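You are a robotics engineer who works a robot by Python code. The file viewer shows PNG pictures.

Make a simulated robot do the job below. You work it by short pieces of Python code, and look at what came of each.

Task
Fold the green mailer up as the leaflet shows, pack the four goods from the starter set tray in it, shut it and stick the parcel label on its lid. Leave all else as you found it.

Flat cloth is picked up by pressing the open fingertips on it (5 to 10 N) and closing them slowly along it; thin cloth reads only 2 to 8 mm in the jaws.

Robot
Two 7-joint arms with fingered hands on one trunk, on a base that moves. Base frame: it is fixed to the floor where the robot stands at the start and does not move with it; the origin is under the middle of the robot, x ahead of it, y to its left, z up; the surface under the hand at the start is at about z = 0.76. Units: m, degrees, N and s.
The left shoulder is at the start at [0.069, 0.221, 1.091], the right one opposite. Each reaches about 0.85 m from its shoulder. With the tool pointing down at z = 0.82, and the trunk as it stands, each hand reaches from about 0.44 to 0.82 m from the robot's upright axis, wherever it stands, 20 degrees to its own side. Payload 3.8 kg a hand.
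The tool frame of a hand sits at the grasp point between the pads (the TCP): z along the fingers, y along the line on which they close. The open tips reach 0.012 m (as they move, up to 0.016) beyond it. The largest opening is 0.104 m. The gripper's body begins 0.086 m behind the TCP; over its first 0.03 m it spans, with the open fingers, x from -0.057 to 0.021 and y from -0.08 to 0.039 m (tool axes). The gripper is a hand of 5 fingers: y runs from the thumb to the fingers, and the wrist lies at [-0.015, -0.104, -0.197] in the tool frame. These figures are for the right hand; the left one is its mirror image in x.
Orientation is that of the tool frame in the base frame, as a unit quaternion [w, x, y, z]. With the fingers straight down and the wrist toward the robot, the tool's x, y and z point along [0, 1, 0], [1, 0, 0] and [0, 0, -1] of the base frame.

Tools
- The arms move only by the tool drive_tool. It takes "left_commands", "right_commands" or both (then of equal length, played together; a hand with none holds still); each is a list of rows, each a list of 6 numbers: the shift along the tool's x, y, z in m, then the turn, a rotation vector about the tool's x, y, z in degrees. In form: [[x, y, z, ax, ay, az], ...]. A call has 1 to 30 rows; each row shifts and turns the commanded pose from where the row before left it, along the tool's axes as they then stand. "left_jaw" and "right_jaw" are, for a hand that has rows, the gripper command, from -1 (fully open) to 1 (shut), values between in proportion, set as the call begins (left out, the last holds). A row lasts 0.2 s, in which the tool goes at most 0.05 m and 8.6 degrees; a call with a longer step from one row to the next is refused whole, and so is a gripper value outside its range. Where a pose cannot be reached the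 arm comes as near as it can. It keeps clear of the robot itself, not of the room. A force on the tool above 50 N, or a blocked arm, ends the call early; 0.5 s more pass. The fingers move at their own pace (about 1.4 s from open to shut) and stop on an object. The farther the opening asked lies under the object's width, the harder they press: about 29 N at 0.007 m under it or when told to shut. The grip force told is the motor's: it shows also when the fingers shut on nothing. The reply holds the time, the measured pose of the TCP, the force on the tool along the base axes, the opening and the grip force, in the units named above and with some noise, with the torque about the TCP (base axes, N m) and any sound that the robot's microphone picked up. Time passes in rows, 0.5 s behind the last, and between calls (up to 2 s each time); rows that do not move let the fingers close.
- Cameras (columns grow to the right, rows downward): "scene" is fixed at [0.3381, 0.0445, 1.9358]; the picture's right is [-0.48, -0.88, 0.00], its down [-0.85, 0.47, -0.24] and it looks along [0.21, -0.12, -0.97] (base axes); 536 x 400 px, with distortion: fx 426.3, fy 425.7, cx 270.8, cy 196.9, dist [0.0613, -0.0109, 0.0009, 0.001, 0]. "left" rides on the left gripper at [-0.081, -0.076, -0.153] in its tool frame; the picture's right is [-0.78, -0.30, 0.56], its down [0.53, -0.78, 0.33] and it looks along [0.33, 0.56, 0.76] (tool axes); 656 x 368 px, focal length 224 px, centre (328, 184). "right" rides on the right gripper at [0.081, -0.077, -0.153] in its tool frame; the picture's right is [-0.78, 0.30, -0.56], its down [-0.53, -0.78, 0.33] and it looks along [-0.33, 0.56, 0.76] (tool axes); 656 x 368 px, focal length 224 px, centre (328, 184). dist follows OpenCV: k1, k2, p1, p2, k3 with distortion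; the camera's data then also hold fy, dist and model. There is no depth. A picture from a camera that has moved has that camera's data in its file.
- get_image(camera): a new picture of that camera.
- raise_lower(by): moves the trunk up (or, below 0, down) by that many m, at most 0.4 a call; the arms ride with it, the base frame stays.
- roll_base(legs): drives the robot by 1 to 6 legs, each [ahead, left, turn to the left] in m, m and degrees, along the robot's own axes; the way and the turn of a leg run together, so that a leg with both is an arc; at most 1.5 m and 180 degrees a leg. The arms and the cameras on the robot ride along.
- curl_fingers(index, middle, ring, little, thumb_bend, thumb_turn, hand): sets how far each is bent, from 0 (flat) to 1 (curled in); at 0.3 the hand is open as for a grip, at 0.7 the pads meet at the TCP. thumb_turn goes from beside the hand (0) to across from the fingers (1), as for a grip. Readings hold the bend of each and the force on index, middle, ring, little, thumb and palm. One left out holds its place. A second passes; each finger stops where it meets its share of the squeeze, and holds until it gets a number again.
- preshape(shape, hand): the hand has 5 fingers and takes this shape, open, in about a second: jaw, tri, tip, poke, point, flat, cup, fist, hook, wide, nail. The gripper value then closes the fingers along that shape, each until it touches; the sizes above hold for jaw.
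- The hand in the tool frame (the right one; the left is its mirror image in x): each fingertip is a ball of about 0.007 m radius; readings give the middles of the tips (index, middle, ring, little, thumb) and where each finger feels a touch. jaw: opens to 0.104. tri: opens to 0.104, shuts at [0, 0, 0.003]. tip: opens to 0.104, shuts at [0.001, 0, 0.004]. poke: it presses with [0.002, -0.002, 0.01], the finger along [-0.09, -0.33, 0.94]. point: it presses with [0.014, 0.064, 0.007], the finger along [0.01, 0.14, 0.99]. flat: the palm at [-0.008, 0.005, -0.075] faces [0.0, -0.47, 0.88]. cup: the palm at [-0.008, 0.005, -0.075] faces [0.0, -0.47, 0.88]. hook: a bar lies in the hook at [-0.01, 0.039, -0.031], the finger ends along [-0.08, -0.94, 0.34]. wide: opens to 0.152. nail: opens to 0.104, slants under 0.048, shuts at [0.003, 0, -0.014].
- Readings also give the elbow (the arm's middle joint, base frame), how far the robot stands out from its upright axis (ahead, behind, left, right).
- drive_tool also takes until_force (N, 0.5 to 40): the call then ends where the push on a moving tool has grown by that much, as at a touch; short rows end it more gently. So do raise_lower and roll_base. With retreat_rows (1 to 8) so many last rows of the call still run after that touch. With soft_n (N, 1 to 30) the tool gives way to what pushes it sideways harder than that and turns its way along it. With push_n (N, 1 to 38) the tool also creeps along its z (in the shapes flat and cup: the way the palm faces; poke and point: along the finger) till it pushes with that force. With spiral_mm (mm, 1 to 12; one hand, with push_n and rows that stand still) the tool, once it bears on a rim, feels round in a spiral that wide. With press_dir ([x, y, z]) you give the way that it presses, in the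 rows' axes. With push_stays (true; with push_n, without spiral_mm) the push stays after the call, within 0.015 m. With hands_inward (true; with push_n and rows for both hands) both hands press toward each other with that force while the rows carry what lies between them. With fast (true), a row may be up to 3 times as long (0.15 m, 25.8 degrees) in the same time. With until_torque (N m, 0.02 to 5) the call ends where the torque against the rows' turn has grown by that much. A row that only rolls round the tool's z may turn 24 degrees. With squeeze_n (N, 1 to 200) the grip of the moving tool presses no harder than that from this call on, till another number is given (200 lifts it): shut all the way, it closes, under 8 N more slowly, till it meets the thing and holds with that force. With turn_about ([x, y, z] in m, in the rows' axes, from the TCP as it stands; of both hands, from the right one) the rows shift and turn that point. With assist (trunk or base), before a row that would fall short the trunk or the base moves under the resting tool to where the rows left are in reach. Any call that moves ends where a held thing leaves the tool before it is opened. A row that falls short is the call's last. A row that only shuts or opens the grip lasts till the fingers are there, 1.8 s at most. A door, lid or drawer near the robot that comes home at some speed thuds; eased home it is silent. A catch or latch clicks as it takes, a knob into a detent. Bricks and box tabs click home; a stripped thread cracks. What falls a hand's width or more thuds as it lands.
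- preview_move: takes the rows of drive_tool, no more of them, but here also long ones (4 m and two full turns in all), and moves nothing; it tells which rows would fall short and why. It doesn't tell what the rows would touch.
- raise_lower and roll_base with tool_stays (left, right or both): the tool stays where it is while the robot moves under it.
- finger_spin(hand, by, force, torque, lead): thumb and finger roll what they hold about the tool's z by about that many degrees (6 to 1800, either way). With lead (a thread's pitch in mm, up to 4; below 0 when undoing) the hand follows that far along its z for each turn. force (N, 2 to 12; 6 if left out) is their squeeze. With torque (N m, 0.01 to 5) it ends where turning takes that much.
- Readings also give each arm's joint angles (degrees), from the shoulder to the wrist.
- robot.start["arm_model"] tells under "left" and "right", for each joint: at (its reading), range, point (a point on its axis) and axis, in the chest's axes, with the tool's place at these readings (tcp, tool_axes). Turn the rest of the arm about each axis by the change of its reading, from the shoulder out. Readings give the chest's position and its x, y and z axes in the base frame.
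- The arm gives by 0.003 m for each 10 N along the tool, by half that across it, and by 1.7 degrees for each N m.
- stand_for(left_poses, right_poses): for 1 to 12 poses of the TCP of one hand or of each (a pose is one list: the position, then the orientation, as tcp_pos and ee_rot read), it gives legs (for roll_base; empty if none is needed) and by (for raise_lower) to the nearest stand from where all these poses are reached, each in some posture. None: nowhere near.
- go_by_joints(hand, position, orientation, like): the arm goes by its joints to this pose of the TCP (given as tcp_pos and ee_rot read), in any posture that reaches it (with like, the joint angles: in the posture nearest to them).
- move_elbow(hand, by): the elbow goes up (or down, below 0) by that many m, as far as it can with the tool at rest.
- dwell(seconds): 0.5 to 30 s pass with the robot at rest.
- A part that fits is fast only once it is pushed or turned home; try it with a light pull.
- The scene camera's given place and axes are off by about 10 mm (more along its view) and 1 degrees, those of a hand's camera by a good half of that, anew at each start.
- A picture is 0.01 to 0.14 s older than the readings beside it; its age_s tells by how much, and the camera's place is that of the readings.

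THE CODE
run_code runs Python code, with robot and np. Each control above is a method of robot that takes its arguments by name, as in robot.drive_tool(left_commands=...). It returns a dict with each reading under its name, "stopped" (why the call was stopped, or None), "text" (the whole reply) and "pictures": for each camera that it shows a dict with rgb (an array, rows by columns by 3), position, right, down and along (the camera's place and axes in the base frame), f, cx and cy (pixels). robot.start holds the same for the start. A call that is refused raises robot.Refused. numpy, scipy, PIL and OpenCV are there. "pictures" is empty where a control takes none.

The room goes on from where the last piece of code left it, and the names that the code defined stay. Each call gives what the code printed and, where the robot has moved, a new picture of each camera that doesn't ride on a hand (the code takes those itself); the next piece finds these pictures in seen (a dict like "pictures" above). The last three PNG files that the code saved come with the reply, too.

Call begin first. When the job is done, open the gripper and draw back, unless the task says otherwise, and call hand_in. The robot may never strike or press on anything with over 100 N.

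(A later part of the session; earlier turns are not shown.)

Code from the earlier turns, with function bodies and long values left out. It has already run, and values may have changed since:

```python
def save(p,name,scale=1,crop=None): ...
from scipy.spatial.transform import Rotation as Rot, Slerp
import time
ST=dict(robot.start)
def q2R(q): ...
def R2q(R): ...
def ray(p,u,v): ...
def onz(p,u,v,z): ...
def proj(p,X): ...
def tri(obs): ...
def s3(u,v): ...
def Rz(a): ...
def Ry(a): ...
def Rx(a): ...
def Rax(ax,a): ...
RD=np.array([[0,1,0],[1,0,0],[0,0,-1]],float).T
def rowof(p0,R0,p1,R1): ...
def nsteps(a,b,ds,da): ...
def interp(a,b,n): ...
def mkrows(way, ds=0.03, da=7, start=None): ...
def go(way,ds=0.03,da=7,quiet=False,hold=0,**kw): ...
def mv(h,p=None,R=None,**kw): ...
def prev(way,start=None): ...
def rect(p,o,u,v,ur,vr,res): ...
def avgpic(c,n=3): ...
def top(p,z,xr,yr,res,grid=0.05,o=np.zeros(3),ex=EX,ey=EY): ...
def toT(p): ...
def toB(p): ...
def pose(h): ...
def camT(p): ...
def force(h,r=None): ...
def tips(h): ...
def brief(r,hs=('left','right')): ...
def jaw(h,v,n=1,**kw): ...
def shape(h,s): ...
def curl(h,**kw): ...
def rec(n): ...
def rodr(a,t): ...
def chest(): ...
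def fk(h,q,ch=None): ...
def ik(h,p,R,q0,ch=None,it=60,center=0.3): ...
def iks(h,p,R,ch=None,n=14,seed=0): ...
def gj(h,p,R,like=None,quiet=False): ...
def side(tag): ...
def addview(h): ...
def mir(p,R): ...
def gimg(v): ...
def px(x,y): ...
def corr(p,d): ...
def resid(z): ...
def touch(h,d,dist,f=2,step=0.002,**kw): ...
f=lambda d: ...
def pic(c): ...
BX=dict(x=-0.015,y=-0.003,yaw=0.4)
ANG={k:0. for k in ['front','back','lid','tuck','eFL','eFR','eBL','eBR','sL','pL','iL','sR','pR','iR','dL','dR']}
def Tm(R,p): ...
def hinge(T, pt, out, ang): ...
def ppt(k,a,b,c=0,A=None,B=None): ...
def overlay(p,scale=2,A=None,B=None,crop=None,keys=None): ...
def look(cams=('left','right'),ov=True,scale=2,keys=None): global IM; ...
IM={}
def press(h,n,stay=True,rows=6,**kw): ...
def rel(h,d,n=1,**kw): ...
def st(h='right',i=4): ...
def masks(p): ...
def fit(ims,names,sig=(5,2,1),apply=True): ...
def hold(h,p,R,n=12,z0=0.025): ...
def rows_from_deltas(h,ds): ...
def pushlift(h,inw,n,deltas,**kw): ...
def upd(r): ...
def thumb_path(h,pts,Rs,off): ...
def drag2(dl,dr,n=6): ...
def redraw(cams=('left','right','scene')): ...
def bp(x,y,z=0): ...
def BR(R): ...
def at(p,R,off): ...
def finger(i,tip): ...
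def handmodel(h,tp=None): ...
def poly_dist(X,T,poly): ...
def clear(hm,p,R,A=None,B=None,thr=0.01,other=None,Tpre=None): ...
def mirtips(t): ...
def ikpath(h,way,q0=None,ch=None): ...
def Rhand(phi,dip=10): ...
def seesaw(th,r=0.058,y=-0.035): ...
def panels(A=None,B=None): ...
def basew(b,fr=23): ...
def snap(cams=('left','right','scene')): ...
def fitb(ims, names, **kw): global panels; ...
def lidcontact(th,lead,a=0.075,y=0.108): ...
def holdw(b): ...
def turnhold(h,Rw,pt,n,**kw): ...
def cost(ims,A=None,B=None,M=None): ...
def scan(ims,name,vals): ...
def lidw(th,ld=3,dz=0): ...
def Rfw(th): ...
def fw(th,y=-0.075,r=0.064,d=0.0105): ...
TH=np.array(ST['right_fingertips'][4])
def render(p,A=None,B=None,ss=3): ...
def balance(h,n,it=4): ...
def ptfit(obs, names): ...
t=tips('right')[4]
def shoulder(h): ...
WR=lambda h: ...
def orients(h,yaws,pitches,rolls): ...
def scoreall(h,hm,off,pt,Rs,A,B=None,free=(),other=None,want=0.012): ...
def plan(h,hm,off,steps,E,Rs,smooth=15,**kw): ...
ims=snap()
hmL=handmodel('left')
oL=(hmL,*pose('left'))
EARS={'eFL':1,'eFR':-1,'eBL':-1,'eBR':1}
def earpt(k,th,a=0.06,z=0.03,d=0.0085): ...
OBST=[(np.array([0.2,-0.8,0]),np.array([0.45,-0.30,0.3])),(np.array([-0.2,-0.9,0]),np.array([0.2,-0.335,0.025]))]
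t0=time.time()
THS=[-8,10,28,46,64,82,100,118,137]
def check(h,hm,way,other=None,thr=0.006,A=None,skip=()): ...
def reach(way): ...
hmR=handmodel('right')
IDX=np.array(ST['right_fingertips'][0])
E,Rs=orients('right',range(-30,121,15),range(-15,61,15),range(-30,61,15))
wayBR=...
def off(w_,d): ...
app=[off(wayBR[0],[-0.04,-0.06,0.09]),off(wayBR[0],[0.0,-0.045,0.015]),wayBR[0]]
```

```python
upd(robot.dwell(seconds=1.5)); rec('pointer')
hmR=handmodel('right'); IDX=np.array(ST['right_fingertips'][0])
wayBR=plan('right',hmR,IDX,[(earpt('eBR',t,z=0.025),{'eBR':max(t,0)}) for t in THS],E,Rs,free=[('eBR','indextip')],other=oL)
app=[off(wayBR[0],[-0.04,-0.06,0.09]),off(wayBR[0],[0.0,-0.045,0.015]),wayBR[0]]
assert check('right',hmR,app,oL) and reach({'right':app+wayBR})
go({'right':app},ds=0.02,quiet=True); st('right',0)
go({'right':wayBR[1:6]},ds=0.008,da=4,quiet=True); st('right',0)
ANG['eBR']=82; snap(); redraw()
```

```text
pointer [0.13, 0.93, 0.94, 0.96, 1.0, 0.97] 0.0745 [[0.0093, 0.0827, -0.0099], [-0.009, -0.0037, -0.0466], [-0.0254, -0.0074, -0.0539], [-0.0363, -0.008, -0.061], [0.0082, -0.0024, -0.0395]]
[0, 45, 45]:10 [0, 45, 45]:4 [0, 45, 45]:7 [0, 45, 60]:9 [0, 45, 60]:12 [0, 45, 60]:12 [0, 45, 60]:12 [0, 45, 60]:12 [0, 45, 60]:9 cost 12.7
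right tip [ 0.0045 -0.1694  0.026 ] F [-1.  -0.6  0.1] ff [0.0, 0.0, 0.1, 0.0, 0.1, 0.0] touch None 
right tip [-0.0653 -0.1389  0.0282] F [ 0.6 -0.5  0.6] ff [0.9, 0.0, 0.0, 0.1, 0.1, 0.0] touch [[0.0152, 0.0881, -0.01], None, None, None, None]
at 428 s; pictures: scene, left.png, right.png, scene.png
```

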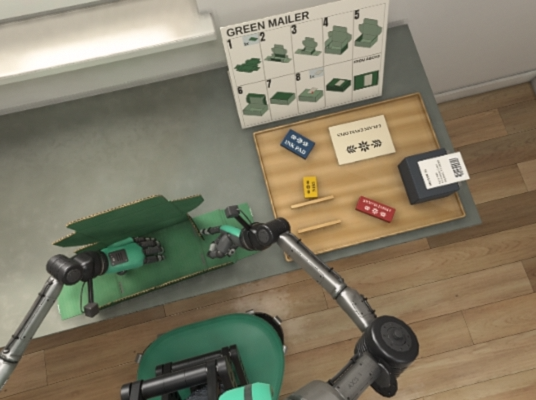

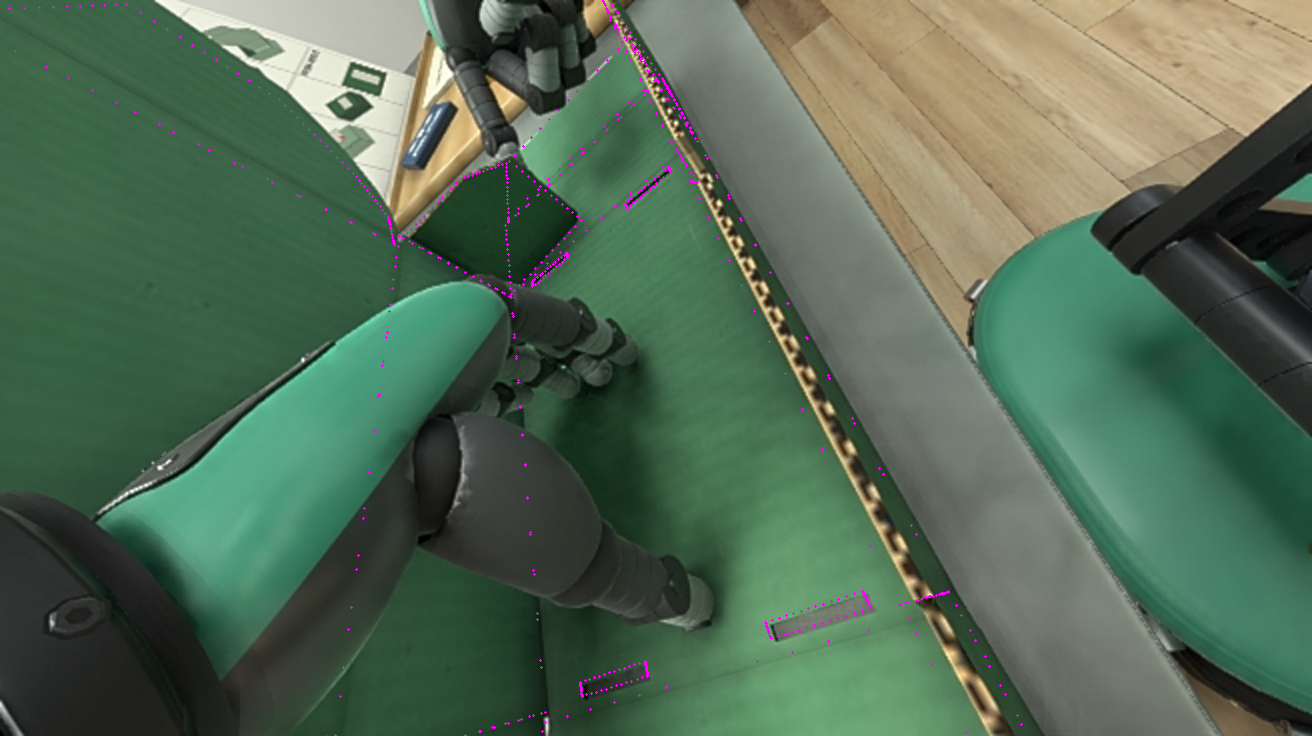

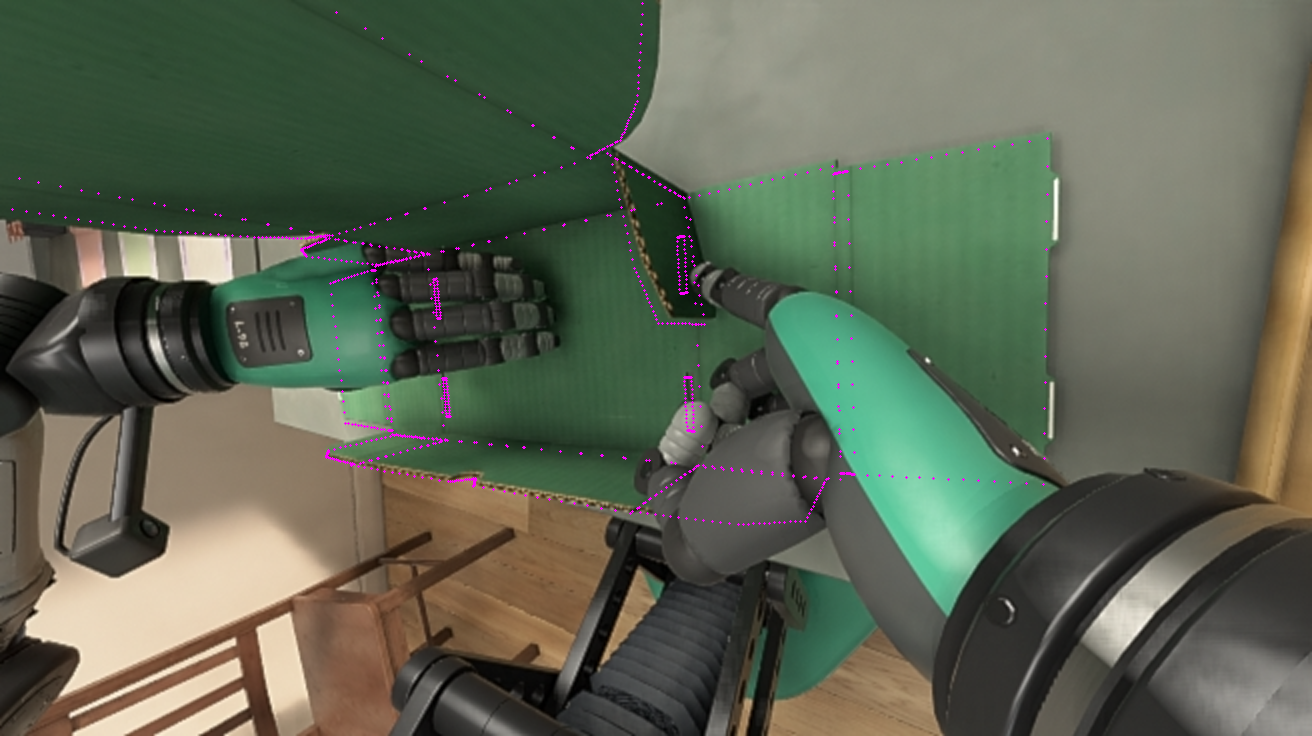

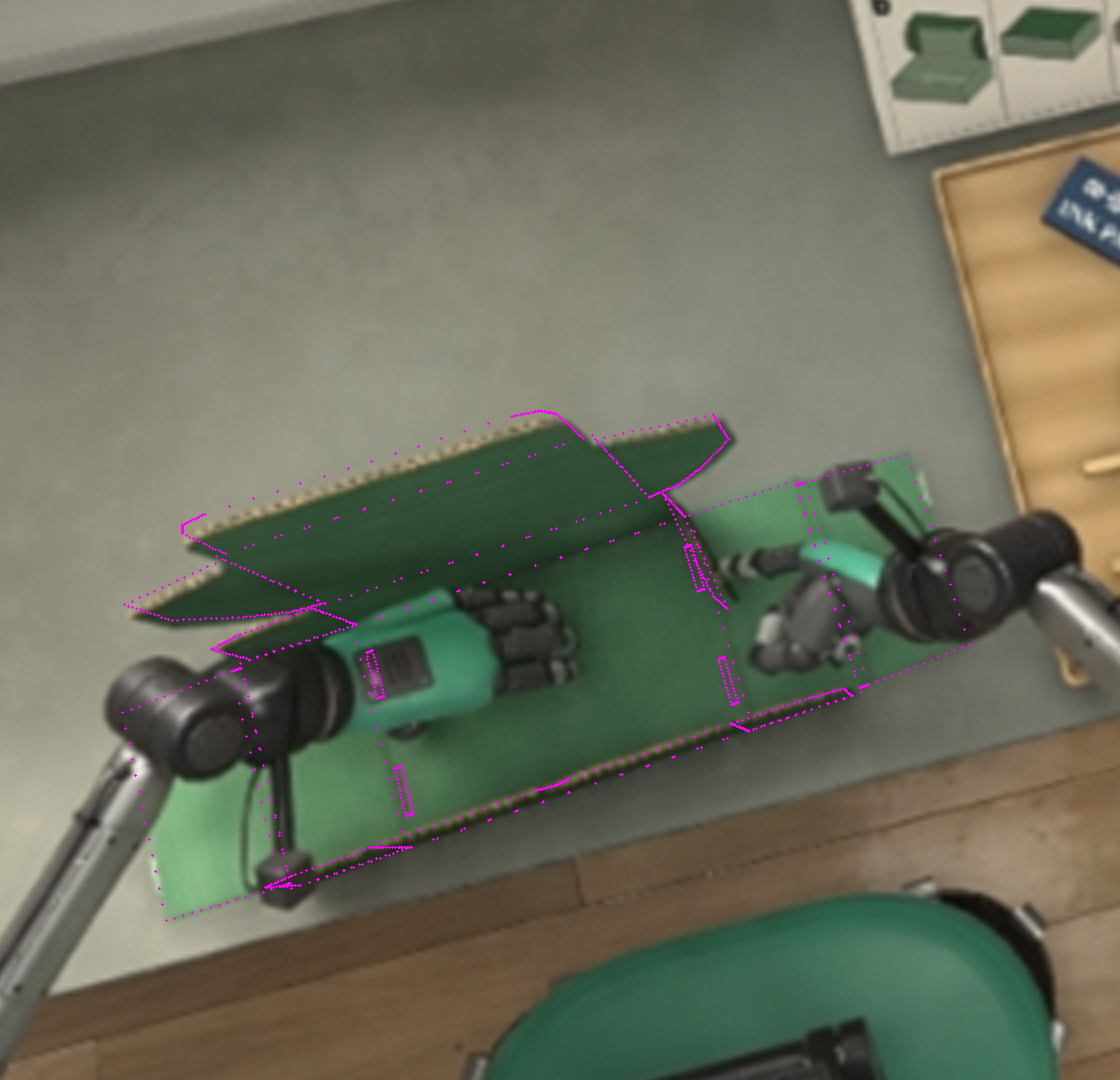

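```python
R_=wayBR[-1][1]
go({'right':wayBR[6:]+[at(earpt('eBR',141,z=0.025),R_,IDX)]},ds=0.008,da=4,quiet=True,hold=2); st('right',0)
ANG['eBR']=137; snap(['right']); save(overlay(IM['right']),'a.png')
go({'right':[at(earpt('eBR',t,z=0.025),R_,IDX) for t in (125,110,95,80,70)]},ds=0.012,da=4,quiet=True,hold=2); st('right',0)
ANG['eBR']=90; snap(); redraw(['left','right'])
```

```text
right tip [-0.0607 -0.0828  0.0257] F [-3.2 -4.7  1. ] ff [5.7, 0.0, 0.0, 0.0, 0.0, 0.0] touch [[0.0141, 0.0952, -0.0138], None, None, None, None] 
right tip [-0.0569 -0.1467  0.0289] F [ 0.8 -0.4 -0.6] ff [0.0, 0.0, 0.0, 0.1, 0.0, 0.1] touch None
at 434 s; pictures: scene, a.png, left.png, right.png
```

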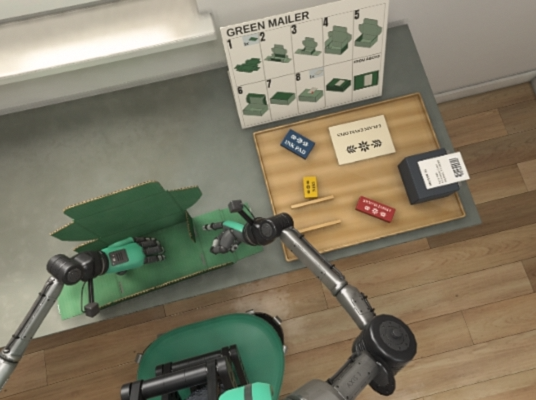

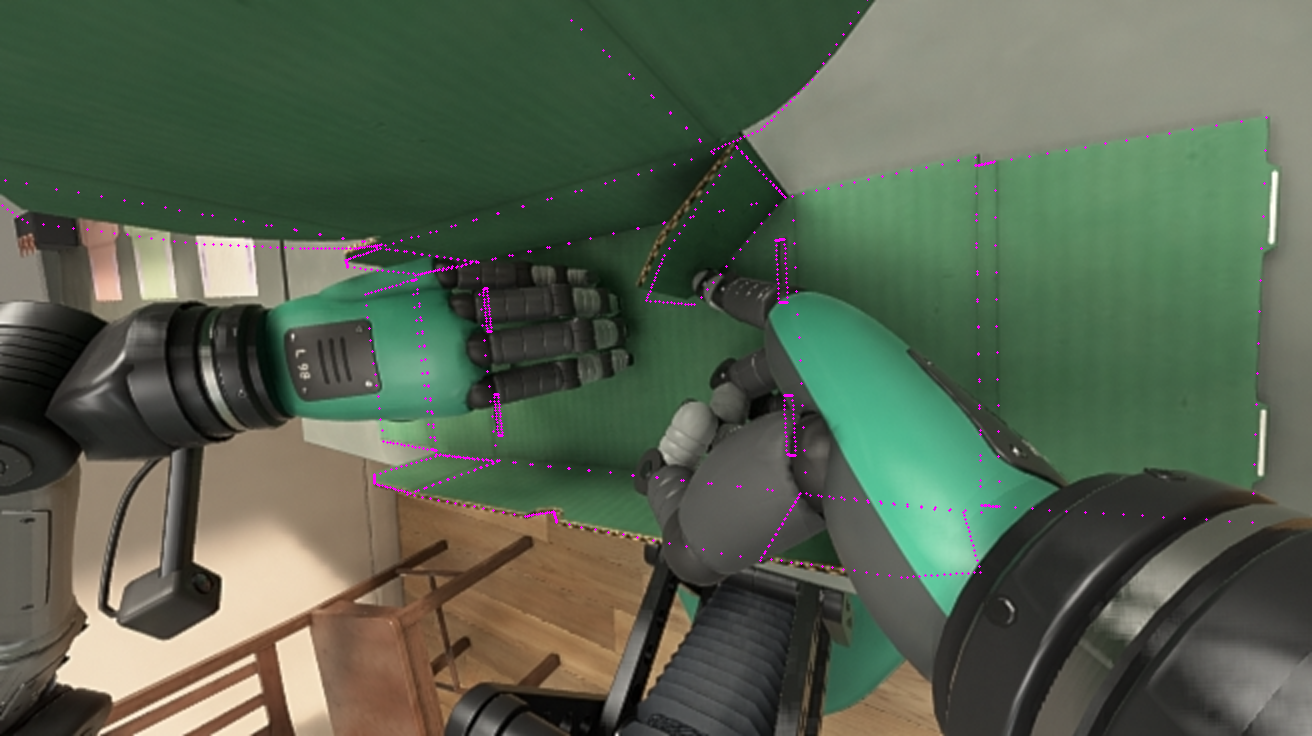

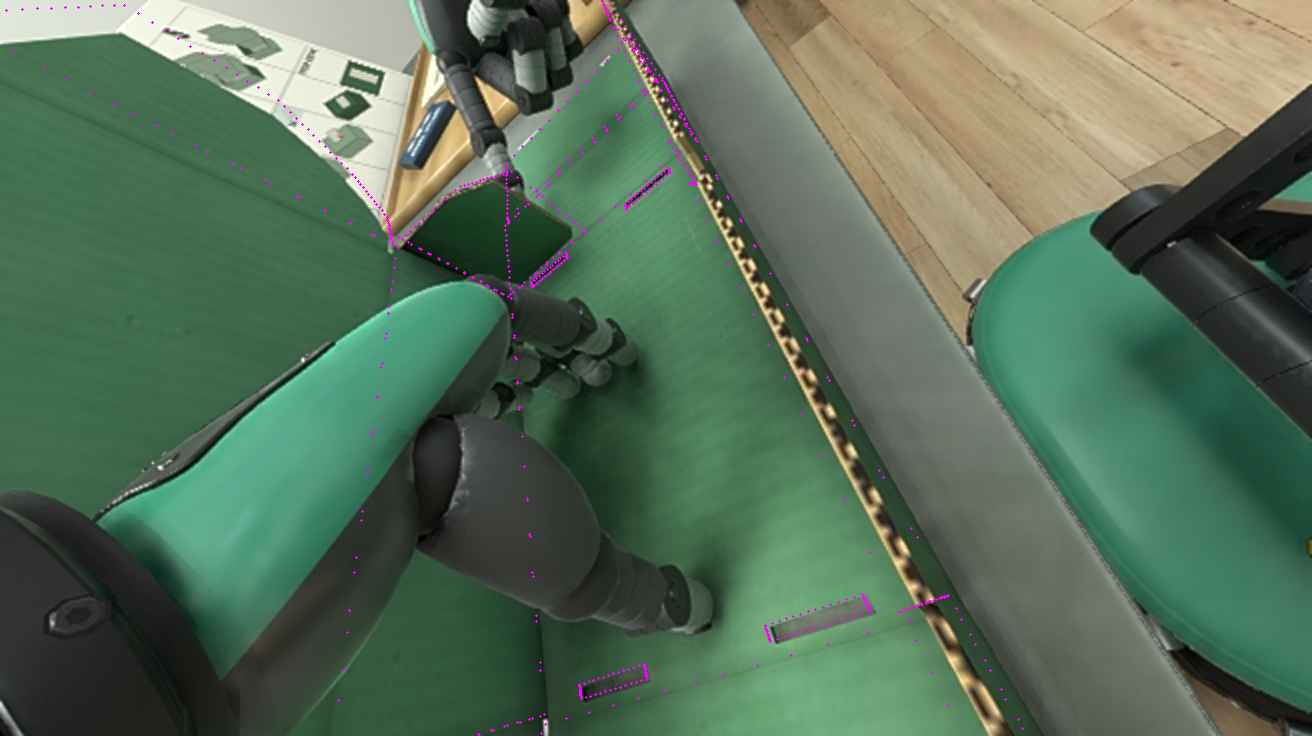

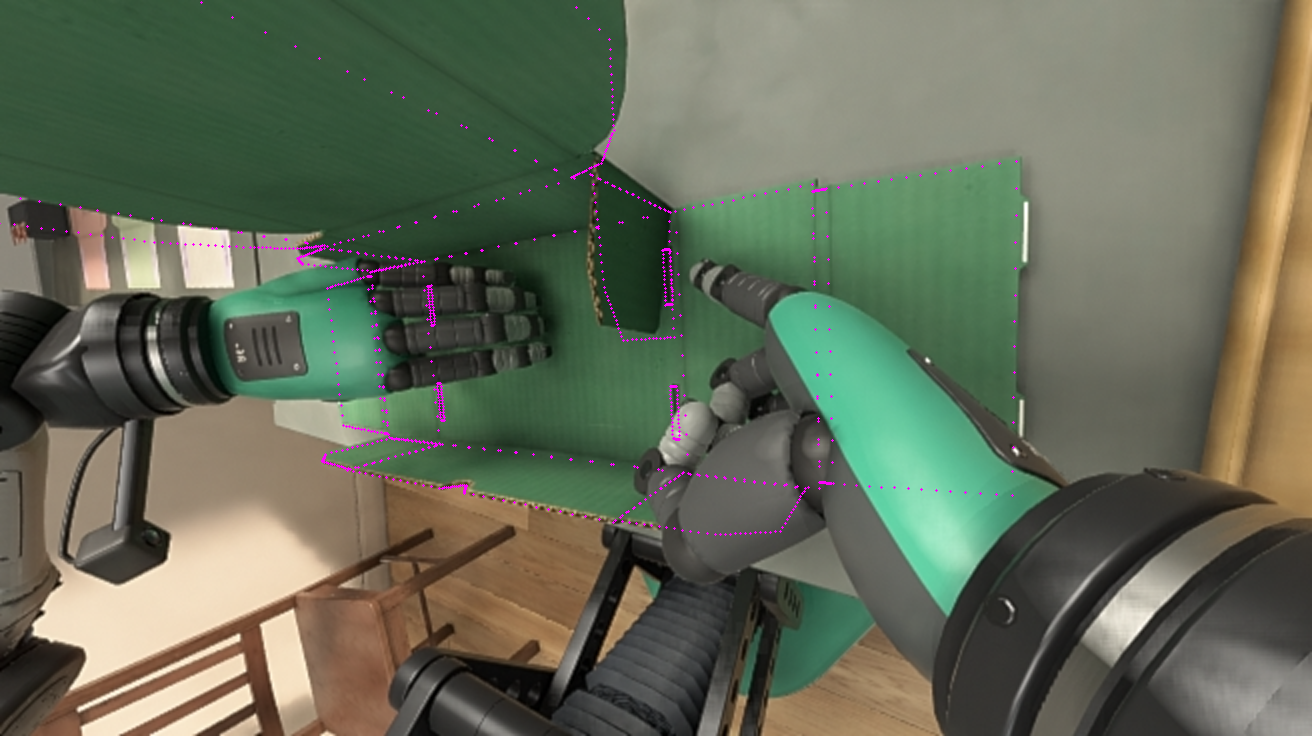

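```python
ANG['eBR']=96; ANG['back']=84; ANG['lid']=-1
fit([IM['left'],IM['right'],IM['scene']],['x','y','yaw','back','lid'],sig=(3,2,1))
THS=[-8,10,28,46,64,82,100,117,134]
E,Rs=orients('right',range(-30,136,15),range(-15,61,15),range(-45,61,15))
for z in (0.025,0.035,0.045):
    wayFR=plan('right',hmR,IDX,[(earpt('eFR',t,z=z),{'eFR':max(t,0)}) for t in THS],E,Rs,free=[('eFR','indextip')],other=oL)
```

```text
{'x': -0.1055, 'y': -0.0079, 'yaw': 5.4, 'back': 84.2, 'lid': -1.0}
[-15, 15, 45]:18 [-15, 15, 45]:8 [-15, 15, 45]:10 [-15, 15, 45]:12 [-15, 15, 45]:12 [0, 15, 45]:12 [15, 15, 45]:12 [30, 15, 45]:12 [30, 15, 45]:9 cost 7.4
[-15, 0, 45]:20 [-15, 0, 45]:12 [-15, 0, 45]:12 [-15, 0, 45]:12 [-15, 0, 45]:12 [0, 0, 45]:12 [15, 0, 45]:12 [30, 0, 45]:12 [30, 0, 45]:9 cost 7.0
[-15, 0, 45]:20 [-15, 0, 45]:12 [-15, 0, 45]:12 [-15, 0, 45]:12 [-15, 0, 45]:12 [0, 0, 45]:12 [15, 0, 45]:12 [30, 0, 45]:12 [30, 0, 45]:9 cost 7.0
at 434 s; pictures: none, as the robot has not moved
```

```python
def sweep(h,hm,off_,k,z,other,app0,back=(120,105,92,80,72)):
    way=plan(h,hm,off_,[(earpt(k,t,z=z),{k:max(t,0)}) for t in THS],E,Rs,free=[(k,'indextip')],other=other)
    app=app0(way[0])+[way[0]]
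    assert check(h,hm,app,other) and reach({h:app+way})
    go({h:app},ds=0.02,quiet=True); st(h,0)
    go({h:way[1:]},ds=0.008,da=4,quiet=True,hold=2); st(h,0)
    bk=[]
    for t in back:
        i=int(np.argmin(np.abs(np.array(THS)-t))); bk.append(at(earpt(k,t,z=z),way[i][1],off_))
    go({h:bk},ds=0.012,da=5,quiet=True,hold=2); st(h,0)
    ANG[k]=92
    return way
p_,R_=pose('right')
wayFR=sweep('right',hmR,IDX,'eFR',0.025,oL,lambda w0:[(p_+[0,-0.07,0.03],R_),off(w0,[0.0,-0.06,0.05]),off(w0,[-0.005,-0.03,0.01])])
snap(); redraw(['left','right'])
```

```text
[-15, 15, 45]:18 [-15, 15, 45]:8 [-15, 15, 45]:10 [-15, 15, 45]:12 [-15, 15, 45]:12 [0, 15, 45]:12 [15, 15, 45]:12 [30, 15, 45]:12 [30, 15, 45]:9 cost 7.4
right tip [-0.1701 -0.2011  0.032 ] F [ 1.  -4.6  1.4] ff [4.9, 0.1, 0.0, 0.0, 0.2, 0.1] touch [[0.0148, 0.1016, -0.0209], None, None, None, None] 
right tip [-0.1199 -0.0829  0.033 ] F [-0.1 -1.1 -0.3] ff [0.9, 0.0, 0.0, 0.1, 0.0, 0.0] touch [[0.017, 0.0869, -0.0122], None, None, None, None] 
right tip [-0.1039 -0.154   0.0362] F [ 0.5 -0.3  0.1] ff [0.0, 0.1, 0.0, 0.1, 0.1, 0.0] touch None
at 447 s; pictures: scene, left.png, right.png
```

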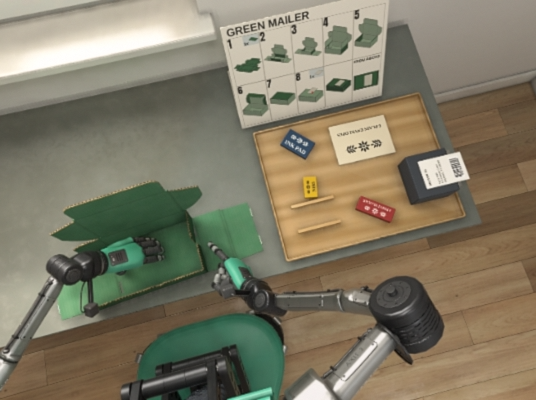

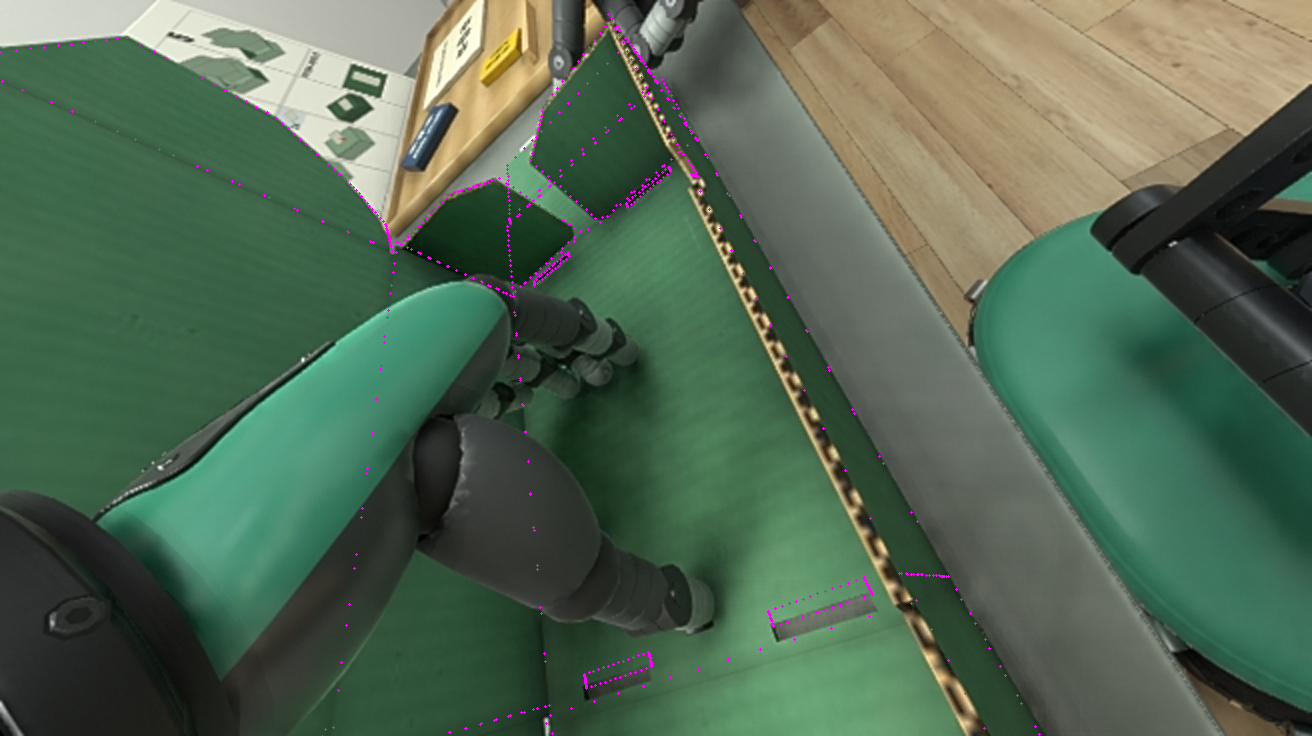

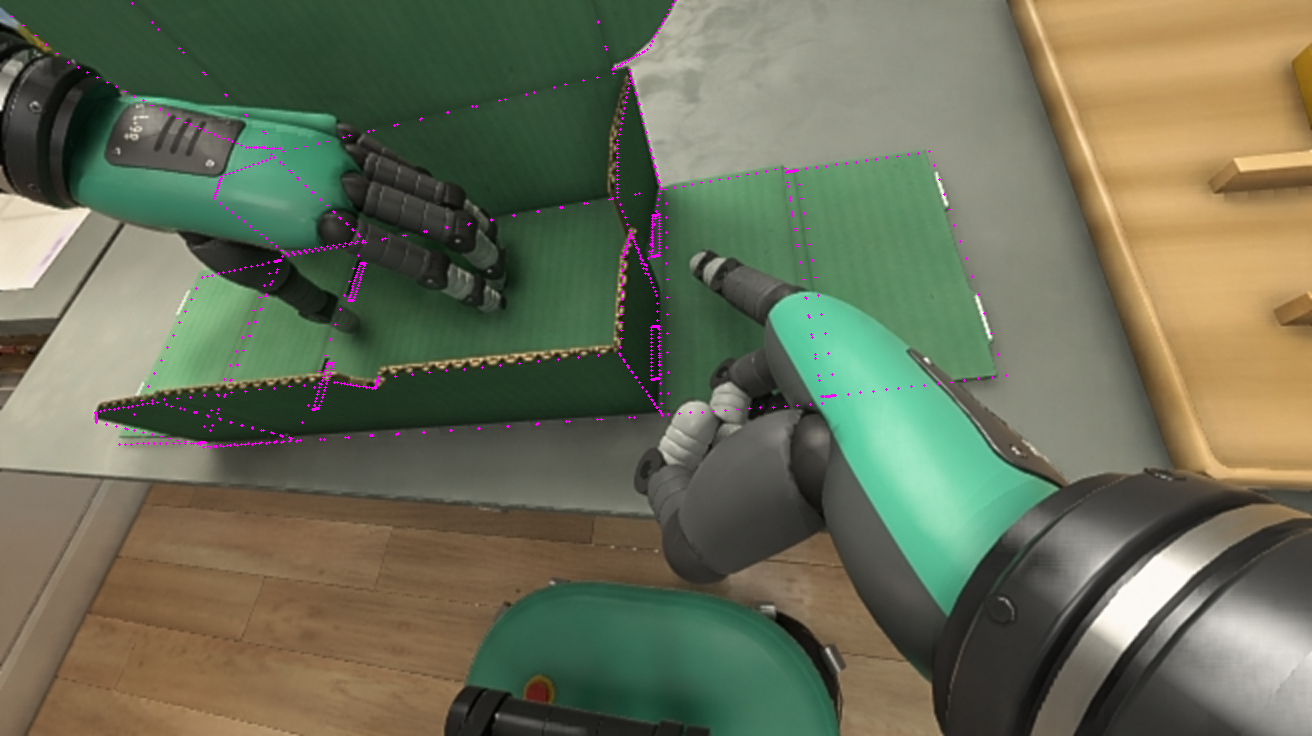

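```python
p_,R_=pose('right')
go({'right':[(p_+[0,-0.04,0.08],None)]},ds=0.015,quiet=True)
p_,R_=pose('left')
go({'left':[(p_+[0,0,0.02],None)]},ds=0.005,quiet=True)
go({'left':[(p_+[0,0,0.09],None),(bp(-0.03,0.24,0.13),BR(Rz(-40)@RD))]},ds=0.02,quiet=True)
shape('left','poke'); curl('left',index=0.12)
shape('right','jaw'); jaw('right',-0.7)
curl('left',index=0.12); upd(robot.dwell(seconds=2)); print(ST['left_bend'],ST['left_fingertips'][0])
RHR=BR(Rz(87)@RD); hmR=handmodel('right')
w=[(bp(-0.01,-0.2,0.13),RHR),(bp(-0.005,-0.03,0.11),RHR)]
print(check('right',hmR,w+[(bp(-0.005,-0.03,0.025),RHR)],thr=0.008),reach({'right':w+[(bp(-0.005,-0.03,0.012),RHR)]}))
go({'right':w[:1]},quiet=True)
BX['y']=-0.005
fit(snap(),['x','y','yaw','back','lid'],sig=(3,2,1)); redraw()
```

```text
[0.13, 0.93, 0.95, 0.96, 1.0, 1.0] [-0.0088, 0.0822, -0.0108]
right hand would fall short: row 1 (row 1: joint 3, 5 at its end (1 is at the shoulder); short by 0.117 m and 104.0 degrees; another posture of the arm reaches the last pose; with assist the robot looks for a place from which the rows are in reach)
right fingertips at the last pose, as now bent (base frame): [[0.569, 0.276, 0.767], [0.585, 0.275, 0.769], [0.601, 0.273, 0.773], [0.616, 0.269, 0.789], [0.553, 0.177, 0.77]]
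True False
{'x': -0.1033, 'y': -0.0059, 'yaw': 5.3, 'back': 84.2, 'lid': -0.8}
at 463 s; pictures: scene, left.png, right.png, scene.png
```

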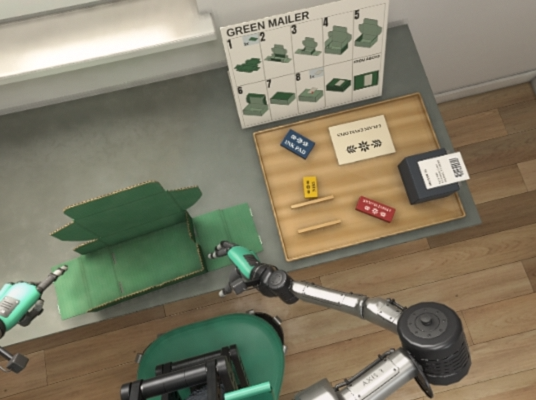

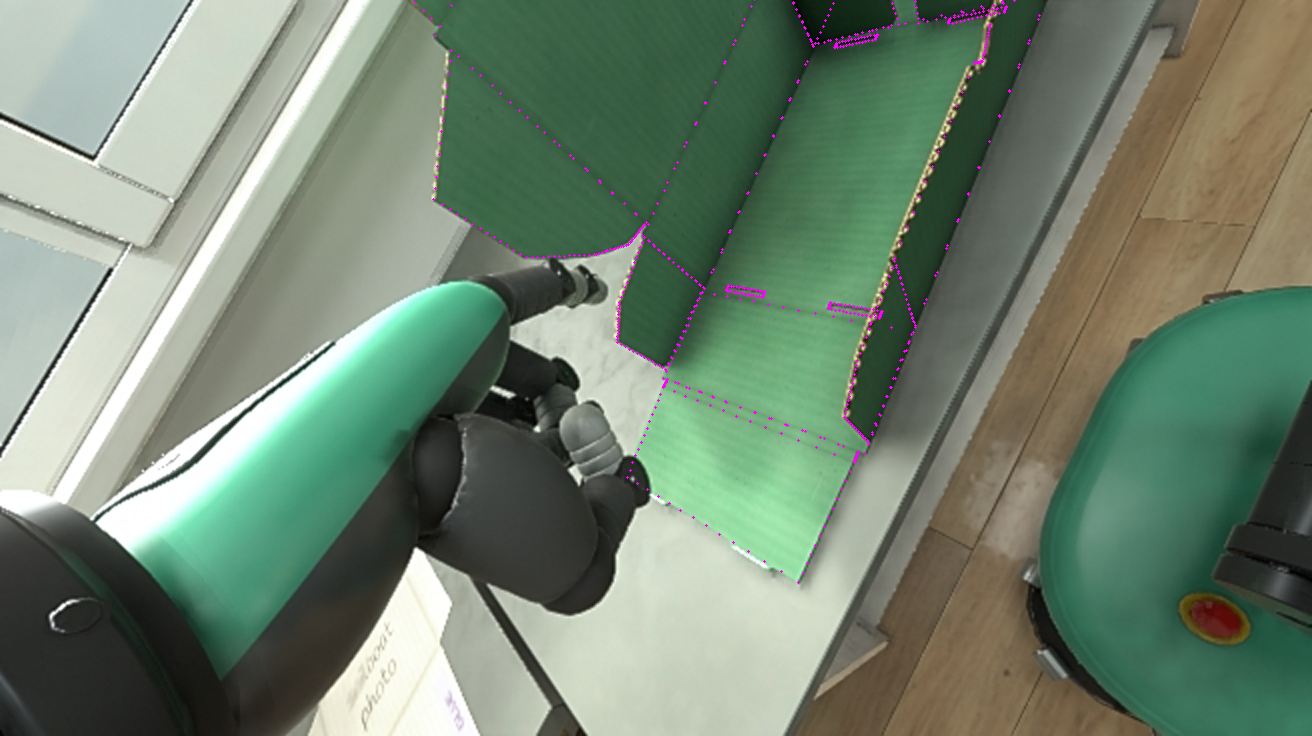

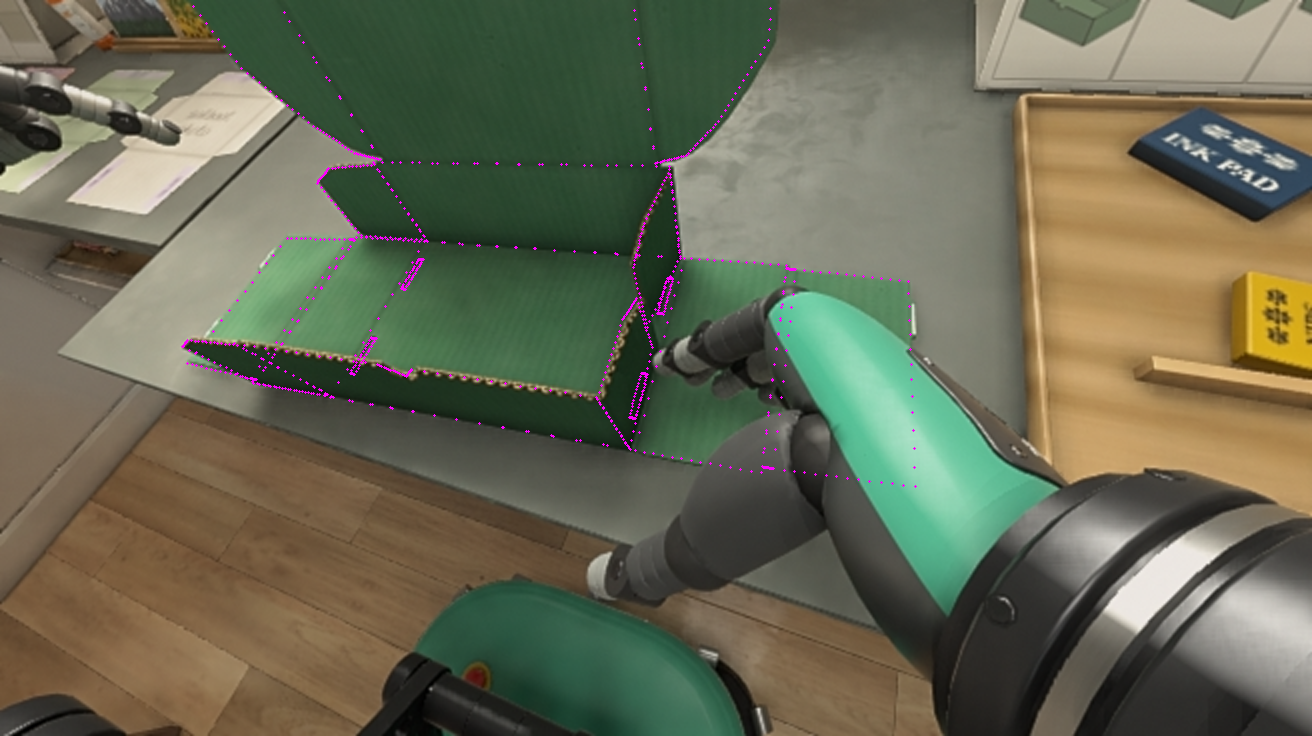

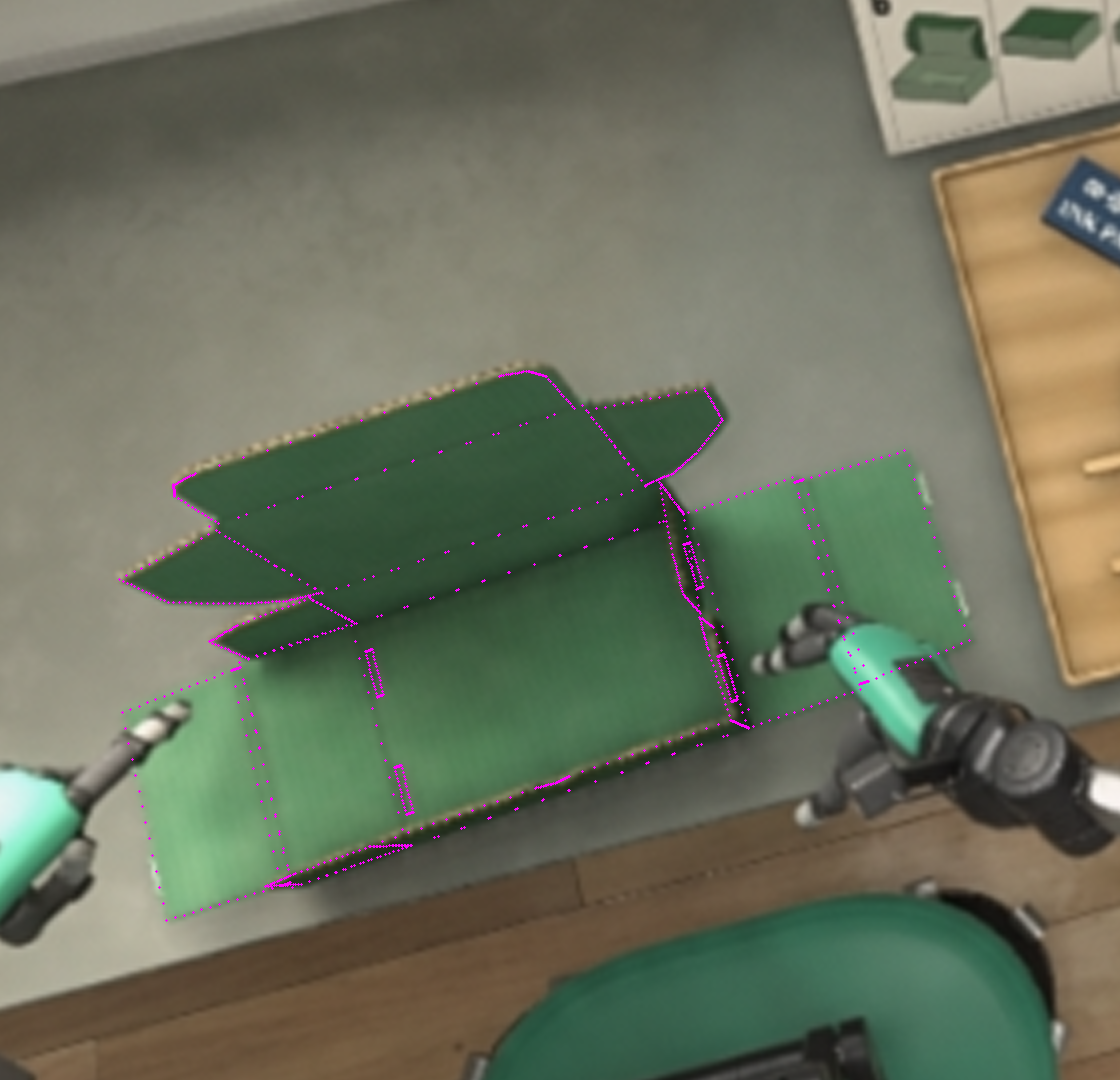

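```python
brief(ST); print(pose('right'))
def jpath(h,q1,hm=None,n=12):
    q0=np.array(ST[h+'_joint angles']); hm=hm or handmodel(h)
    for t in np.linspace(0,1,n):
        p,R,P,A=fk(h,q0+(np.array(q1)-q0)*t); X=hm[0]@R.T+p
        print(round(t,2),p.round(2),'zmin',X[:,2].min().round(2),'xmax',X[:,0].max().round(2),'elbow',P[3].round(2),clear(hm,p,R,thr=0.03)[:2])
p_,R_=pose('right')
w=[(np.array([-0.13,-0.27,0.2]),R_)]
print(reach({'right':w}))
Rn=BR(Rz(50)@RD)
q,e,mg,P=ik('right',np.array([-0.1,-0.27,0.2]),Rn,[45,39,-68,92,70,-45,-30]); print(q.round(),e,mg)
```

```text
left p [-0.1553  0.2293  0.1278] F [-0.3 -0.4  0.4] w 0.0741 g 0.1 ff [0.0, 0.0, 0.0, 0.1, 0.0, 0.0] j [-16, 73, -3, 133, 56, -47, 10]
right p [-0.1858 -0.1615  0.0774] F [-0.5 -0.  -0.2] w 0.0902 g 0.1 ff [0.0, 0.0, 0.0, 0.1, 0.0, 0.0] j [101, 77, -148, 125, 164, 8, -35]
right hand out of reach, approached as far as the arm can: row 3 (row 3: joint 3, 5 at its end (1 is at the shoulder); short by 0.009 m and 7.0 degrees)
(array([-0.1858, -0.1615,  0.0774]), array([[ 0.0808,  0.9875, -0.1352],
       [ 0.7365,  0.0322,  0.6757],
       [ 0.6716, -0.1541, -0.7247]]))
right hand would fall short: row 1 (row 1: joint 3, 5 at its end (1 is at the shoulder); short by 0.17 m and 0.0 degrees; another posture of the arm reaches the last pose; with assist the robot looks for a place from which the rows are in reach)
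right fingertips at the last pose, as now bent (base frame): [[0.532, 0.006, 0.951], [0.53, -0.007, 0.941], [0.527, -0.021, 0.933], [0.522, -0.043, 0.934], [0.434, 0.022, 0.965]]
False
[ 41.  83. -46. 116.  99. -51. -31.] 2.0728099804788042e-16 27.624149742961606
at 463 s; pictures: scene
```

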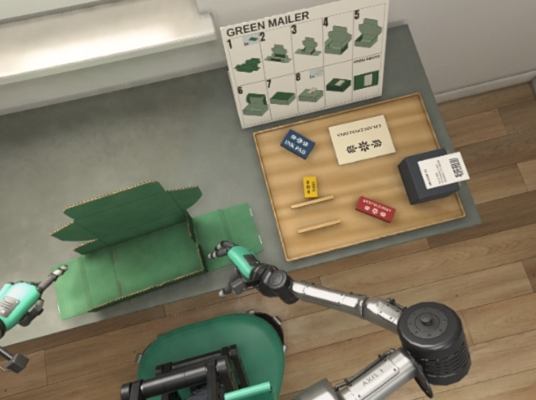

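```python
jpath('right',q)
```

```text
0.0 [-0.19 -0.16  0.08] zmin 0.05 xmax -0.13 elbow [-0.41 -0.5   0.45] [(21, 'eFR', 'indextip')]
0.09 [-0.18 -0.14  0.1 ] zmin 0.08 xmax -0.12 elbow [-0.41 -0.5   0.45] [(18, 'eFR', 'indextip'), (18, 'eFR', 'middletip')]
0.18 [-0.17 -0.13  0.12] zmin 0.1 xmax -0.1 elbow [-0.41 -0.5   0.44] [(30, 'eFR', 'ringtip')]
0.27 [-0.16 -0.13  0.14] zmin 0.12 xmax -0.1 elbow [-0.41 -0.5   0.44] []
0.36 [-0.16 -0.13  0.15] zmin 0.14 xmax -0.09 elbow [-0.41 -0.5   0.44] []
0.45 [-0.15 -0.13  0.16] zmin 0.15 xmax -0.08 elbow [-0.42 -0.51  0.43] []
0.55 [-0.15 -0.14  0.17] zmin 0.15 xmax -0.08 elbow [-0.42 -0.51  0.43] []
0.64 [-0.14 -0.16  0.18] zmin 0.16 xmax -0.07 elbow [-0.42 -0.51  0.43] []
0.73 [-0.13 -0.18  0.18] zmin 0.17 xmax -0.06 elbow [-0.43 -0.51  0.43] []
0.82 [-0.12 -0.21  0.18] zmin 0.17 xmax -0.05 elbow [-0.43 -0.51  0.43] []
0.91 [-0.11 -0.24  0.19] zmin 0.18 xmax -0.04 elbow [-0.44 -0.51  0.43] []
1.0 [-0.1  -0.27  0.2 ] zmin 0.19 xmax -0.03 elbow [-0.44 -0.51  0.43] []
at 463 s; pictures: none, as the robot has not moved
```

```python
gj('right',[-0.1,-0.27,0.2],Rn,q)
def sgo(way,**kw):
    assert reach(way),'not in reach'
    return go(way,**kw)
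w=[(bp(-0.005,-0.03,0.12),RHR)]
print(check('right',hmR,w+[(bp(-0.005,-0.03,0.025),RHR)],thr=0.008))
assert reach({'right':w+[(bp(-0.005,-0.03,0.012),RHR)]})
go({'right':w},quiet=True,hold=1)
def hold(h,p,R,n=12,z0=0.025):
    go({h:[([p[0],p[1],z0],R)]},quiet=True,ds=0.012,hold=1)
    r=touch(h,[0,0,-1],z0+0.005,2,0.0015)
    r=press(h,n); brief(r,[h]); return r
hold('right',bp(-0.005,-0.03),BR(Rz(87)@Ry(-2)@RD),14); balance('right',14)
oR=(handmodel('right'),*pose('right')); hmL=handmodel('left'); IDL=np.array(ST['left_fingertips'][0])
E,Rs=orients('left',range(-30,136,15),range(-15,61,15),range(-45,61,15))
wayBL=plan('left',hmL,IDL,[(earpt('eBL',t,z=0.022),{'eBL':max(t,0)}) for t in THS],E,Rs,free=[('eBL','indextip')],other=oR)
for o in ikpath('left',wayBL): print(o)
```

```text
right p [-0.0991 -0.2712  0.1998] F [-0.2  0.3  0.1] w 0.0902 g 0.0 ff [0.1, 0.1, 0.1, 0.0, 0.0, 0.1] j [39, 83, -45, 116, 99, -51, -31]
True
right p [-0.1038 -0.0352  0.0137] F [-0.5 -1.2 14.2] w 0.089 g 2.8 ff [0.2, 2.5, 0.0, 0.0, 11.6, 0.1] j [42, 34, -63, 90, 80, -58, -55]
  bal [0.6, 3.7, 0.0, 0.0, 10.4, 0.0]
  bal [3.0, 3.7, 0.0, 0.0, 7.9, 0.0]
[-15, 60, 45]:12 [-15, 60, 45]:5 [-15, 60, 45]:8 [-15, 60, 45]:12 [-30, 60, 45]:12 [-30, 60, 45]:12 [-30, 60, 45]:12 [-30, 60, 45]:12 [-30, 60, 45]:10 cost 9.2
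([26, 44, -31, 89, 83, -76, 71], np.float64(0.0), 39, [-0.38, 0.41, 0.27])
([26, 50, -36, 93, 87, -71, 73], np.float64(0.0), 44, [-0.39, 0.43, 0.28])
([25, 54, -38, 98, 89, -68, 75], np.float64(0.0), 46, [-0.4, 0.44, 0.3])
([24, 56, -40, 103, 89, -65, 78], np.float64(0.0), 41, [-0.41, 0.45, 0.3])
([17, 59, -39, 114, 77, -54, 101], np.float64(0.0), 30, [-0.43, 0.46, 0.3])
([16, 57, -39, 115, 72, -55, 105], np.float64(0.0), 29, [-0.43, 0.45, 0.29])
([16, 53, -38, 116, 68, -57, 107], np.float64(0.0), 28, [-0.43, 0.44, 0.28])
([16, 48, -38, 115, 65, -60, 108], np.float64(0.0), 29, [-0.42, 0.43, 0.26])
([17, 44, -38, 113, 62, -62, 109], np.float64(0.0), 31, [-0.42, 0.41, 0.25])
at 478 s; pictures: scene
```

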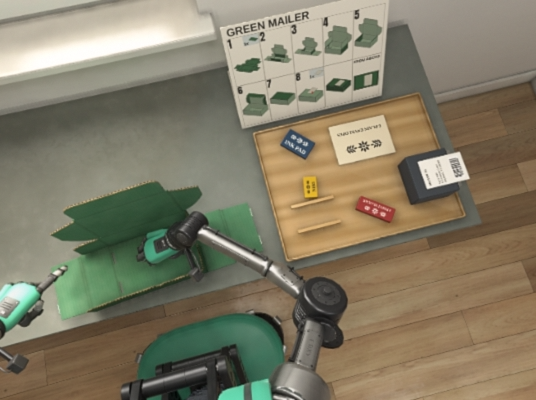

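```python
def sweep(h,hm,off_,k,z,other,app0,back=(120,105,92,80,72)):
    way=plan(h,hm,off_,[(earpt(k,t,z=z),{k:max(t,0)}) for t in THS],E,Rs,free=[(k,'indextip')],other=other)
    app=app0(way[0])+[way[0]]
    assert check(h,hm,app,other) and reach({h:app+way})
    go({h:app[:-2]},ds=0.02,da=5,quiet=True,hold=1)
    r=go({h:app[-2:-1]},ds=0.012,quiet=True,hold=1); print(pose(h)[0]-app[-2][0])
    r=go({h:app[-1:]},ds=0.006,quiet=True,until_force=2.5); st(h,0)
    assert not r['stopped']
    go({h:way[1:]},ds=0.008,da=4,quiet=True,hold=2); st(h,0)
    bk=[]
    for t in back:
        i=int(np.argmin(np.abs(np.array(THS)-t))); bk.append(at(earpt(k,t,z=z),way[i][1],off_))
    go({h:bk},ds=0.012,da=5,quiet=True,hold=2); st(h,0)
    ANG[k]=92
    return way
wayBL=sweep('left',hmL,IDL,'eBL',0.022,oR,lambda w0:[off(w0,[-0.02,0.08,0.07]),off(w0,[0.004,0.04,0.012])])
fit(snap(),['x','y','yaw','back','lid'],sig=(3,2,1)); redraw(['left','right'])
```

```text
[-15, 60, 45]:12 [-15, 60, 45]:5 [-15, 60, 45]:8 [-15, 60, 45]:12 [-30, 60, 45]:12 [-30, 60, 45]:12 [-30, 60, 45]:12 [-30, 60, 45]:12 [-30, 60, 45]:10 cost 9.2
[-0.0001 -0.0024  0.0002]
left tip [-0.0253  0.1777  0.0228] F [0.4 0.2 0.4] ff [0.0, 0.1, 0.1, 0.0, 0.0, 0.0] touch None 
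left tip [-0.0766  0.0838  0.0239] F [-0.2  0.5  0.4] ff [1.1, 0.0, 0.0, 0.1, 0.1, 0.0] touch [[-0.0123, 0.091, -0.0135], None, None, None, None] 
left tip [-0.0846  0.1497  0.0228] F [ 0.3  0.1 -0.1] ff [0.0, 0.1, 0.0, 0.1, 0.0, 0.1] touch None 
{'x': -0.103, 'y': -0.0057, 'yaw': 4.7, 'back': 86.4, 'lid': 0.2}
at 496 s; pictures: scene, left.png, right.png
```

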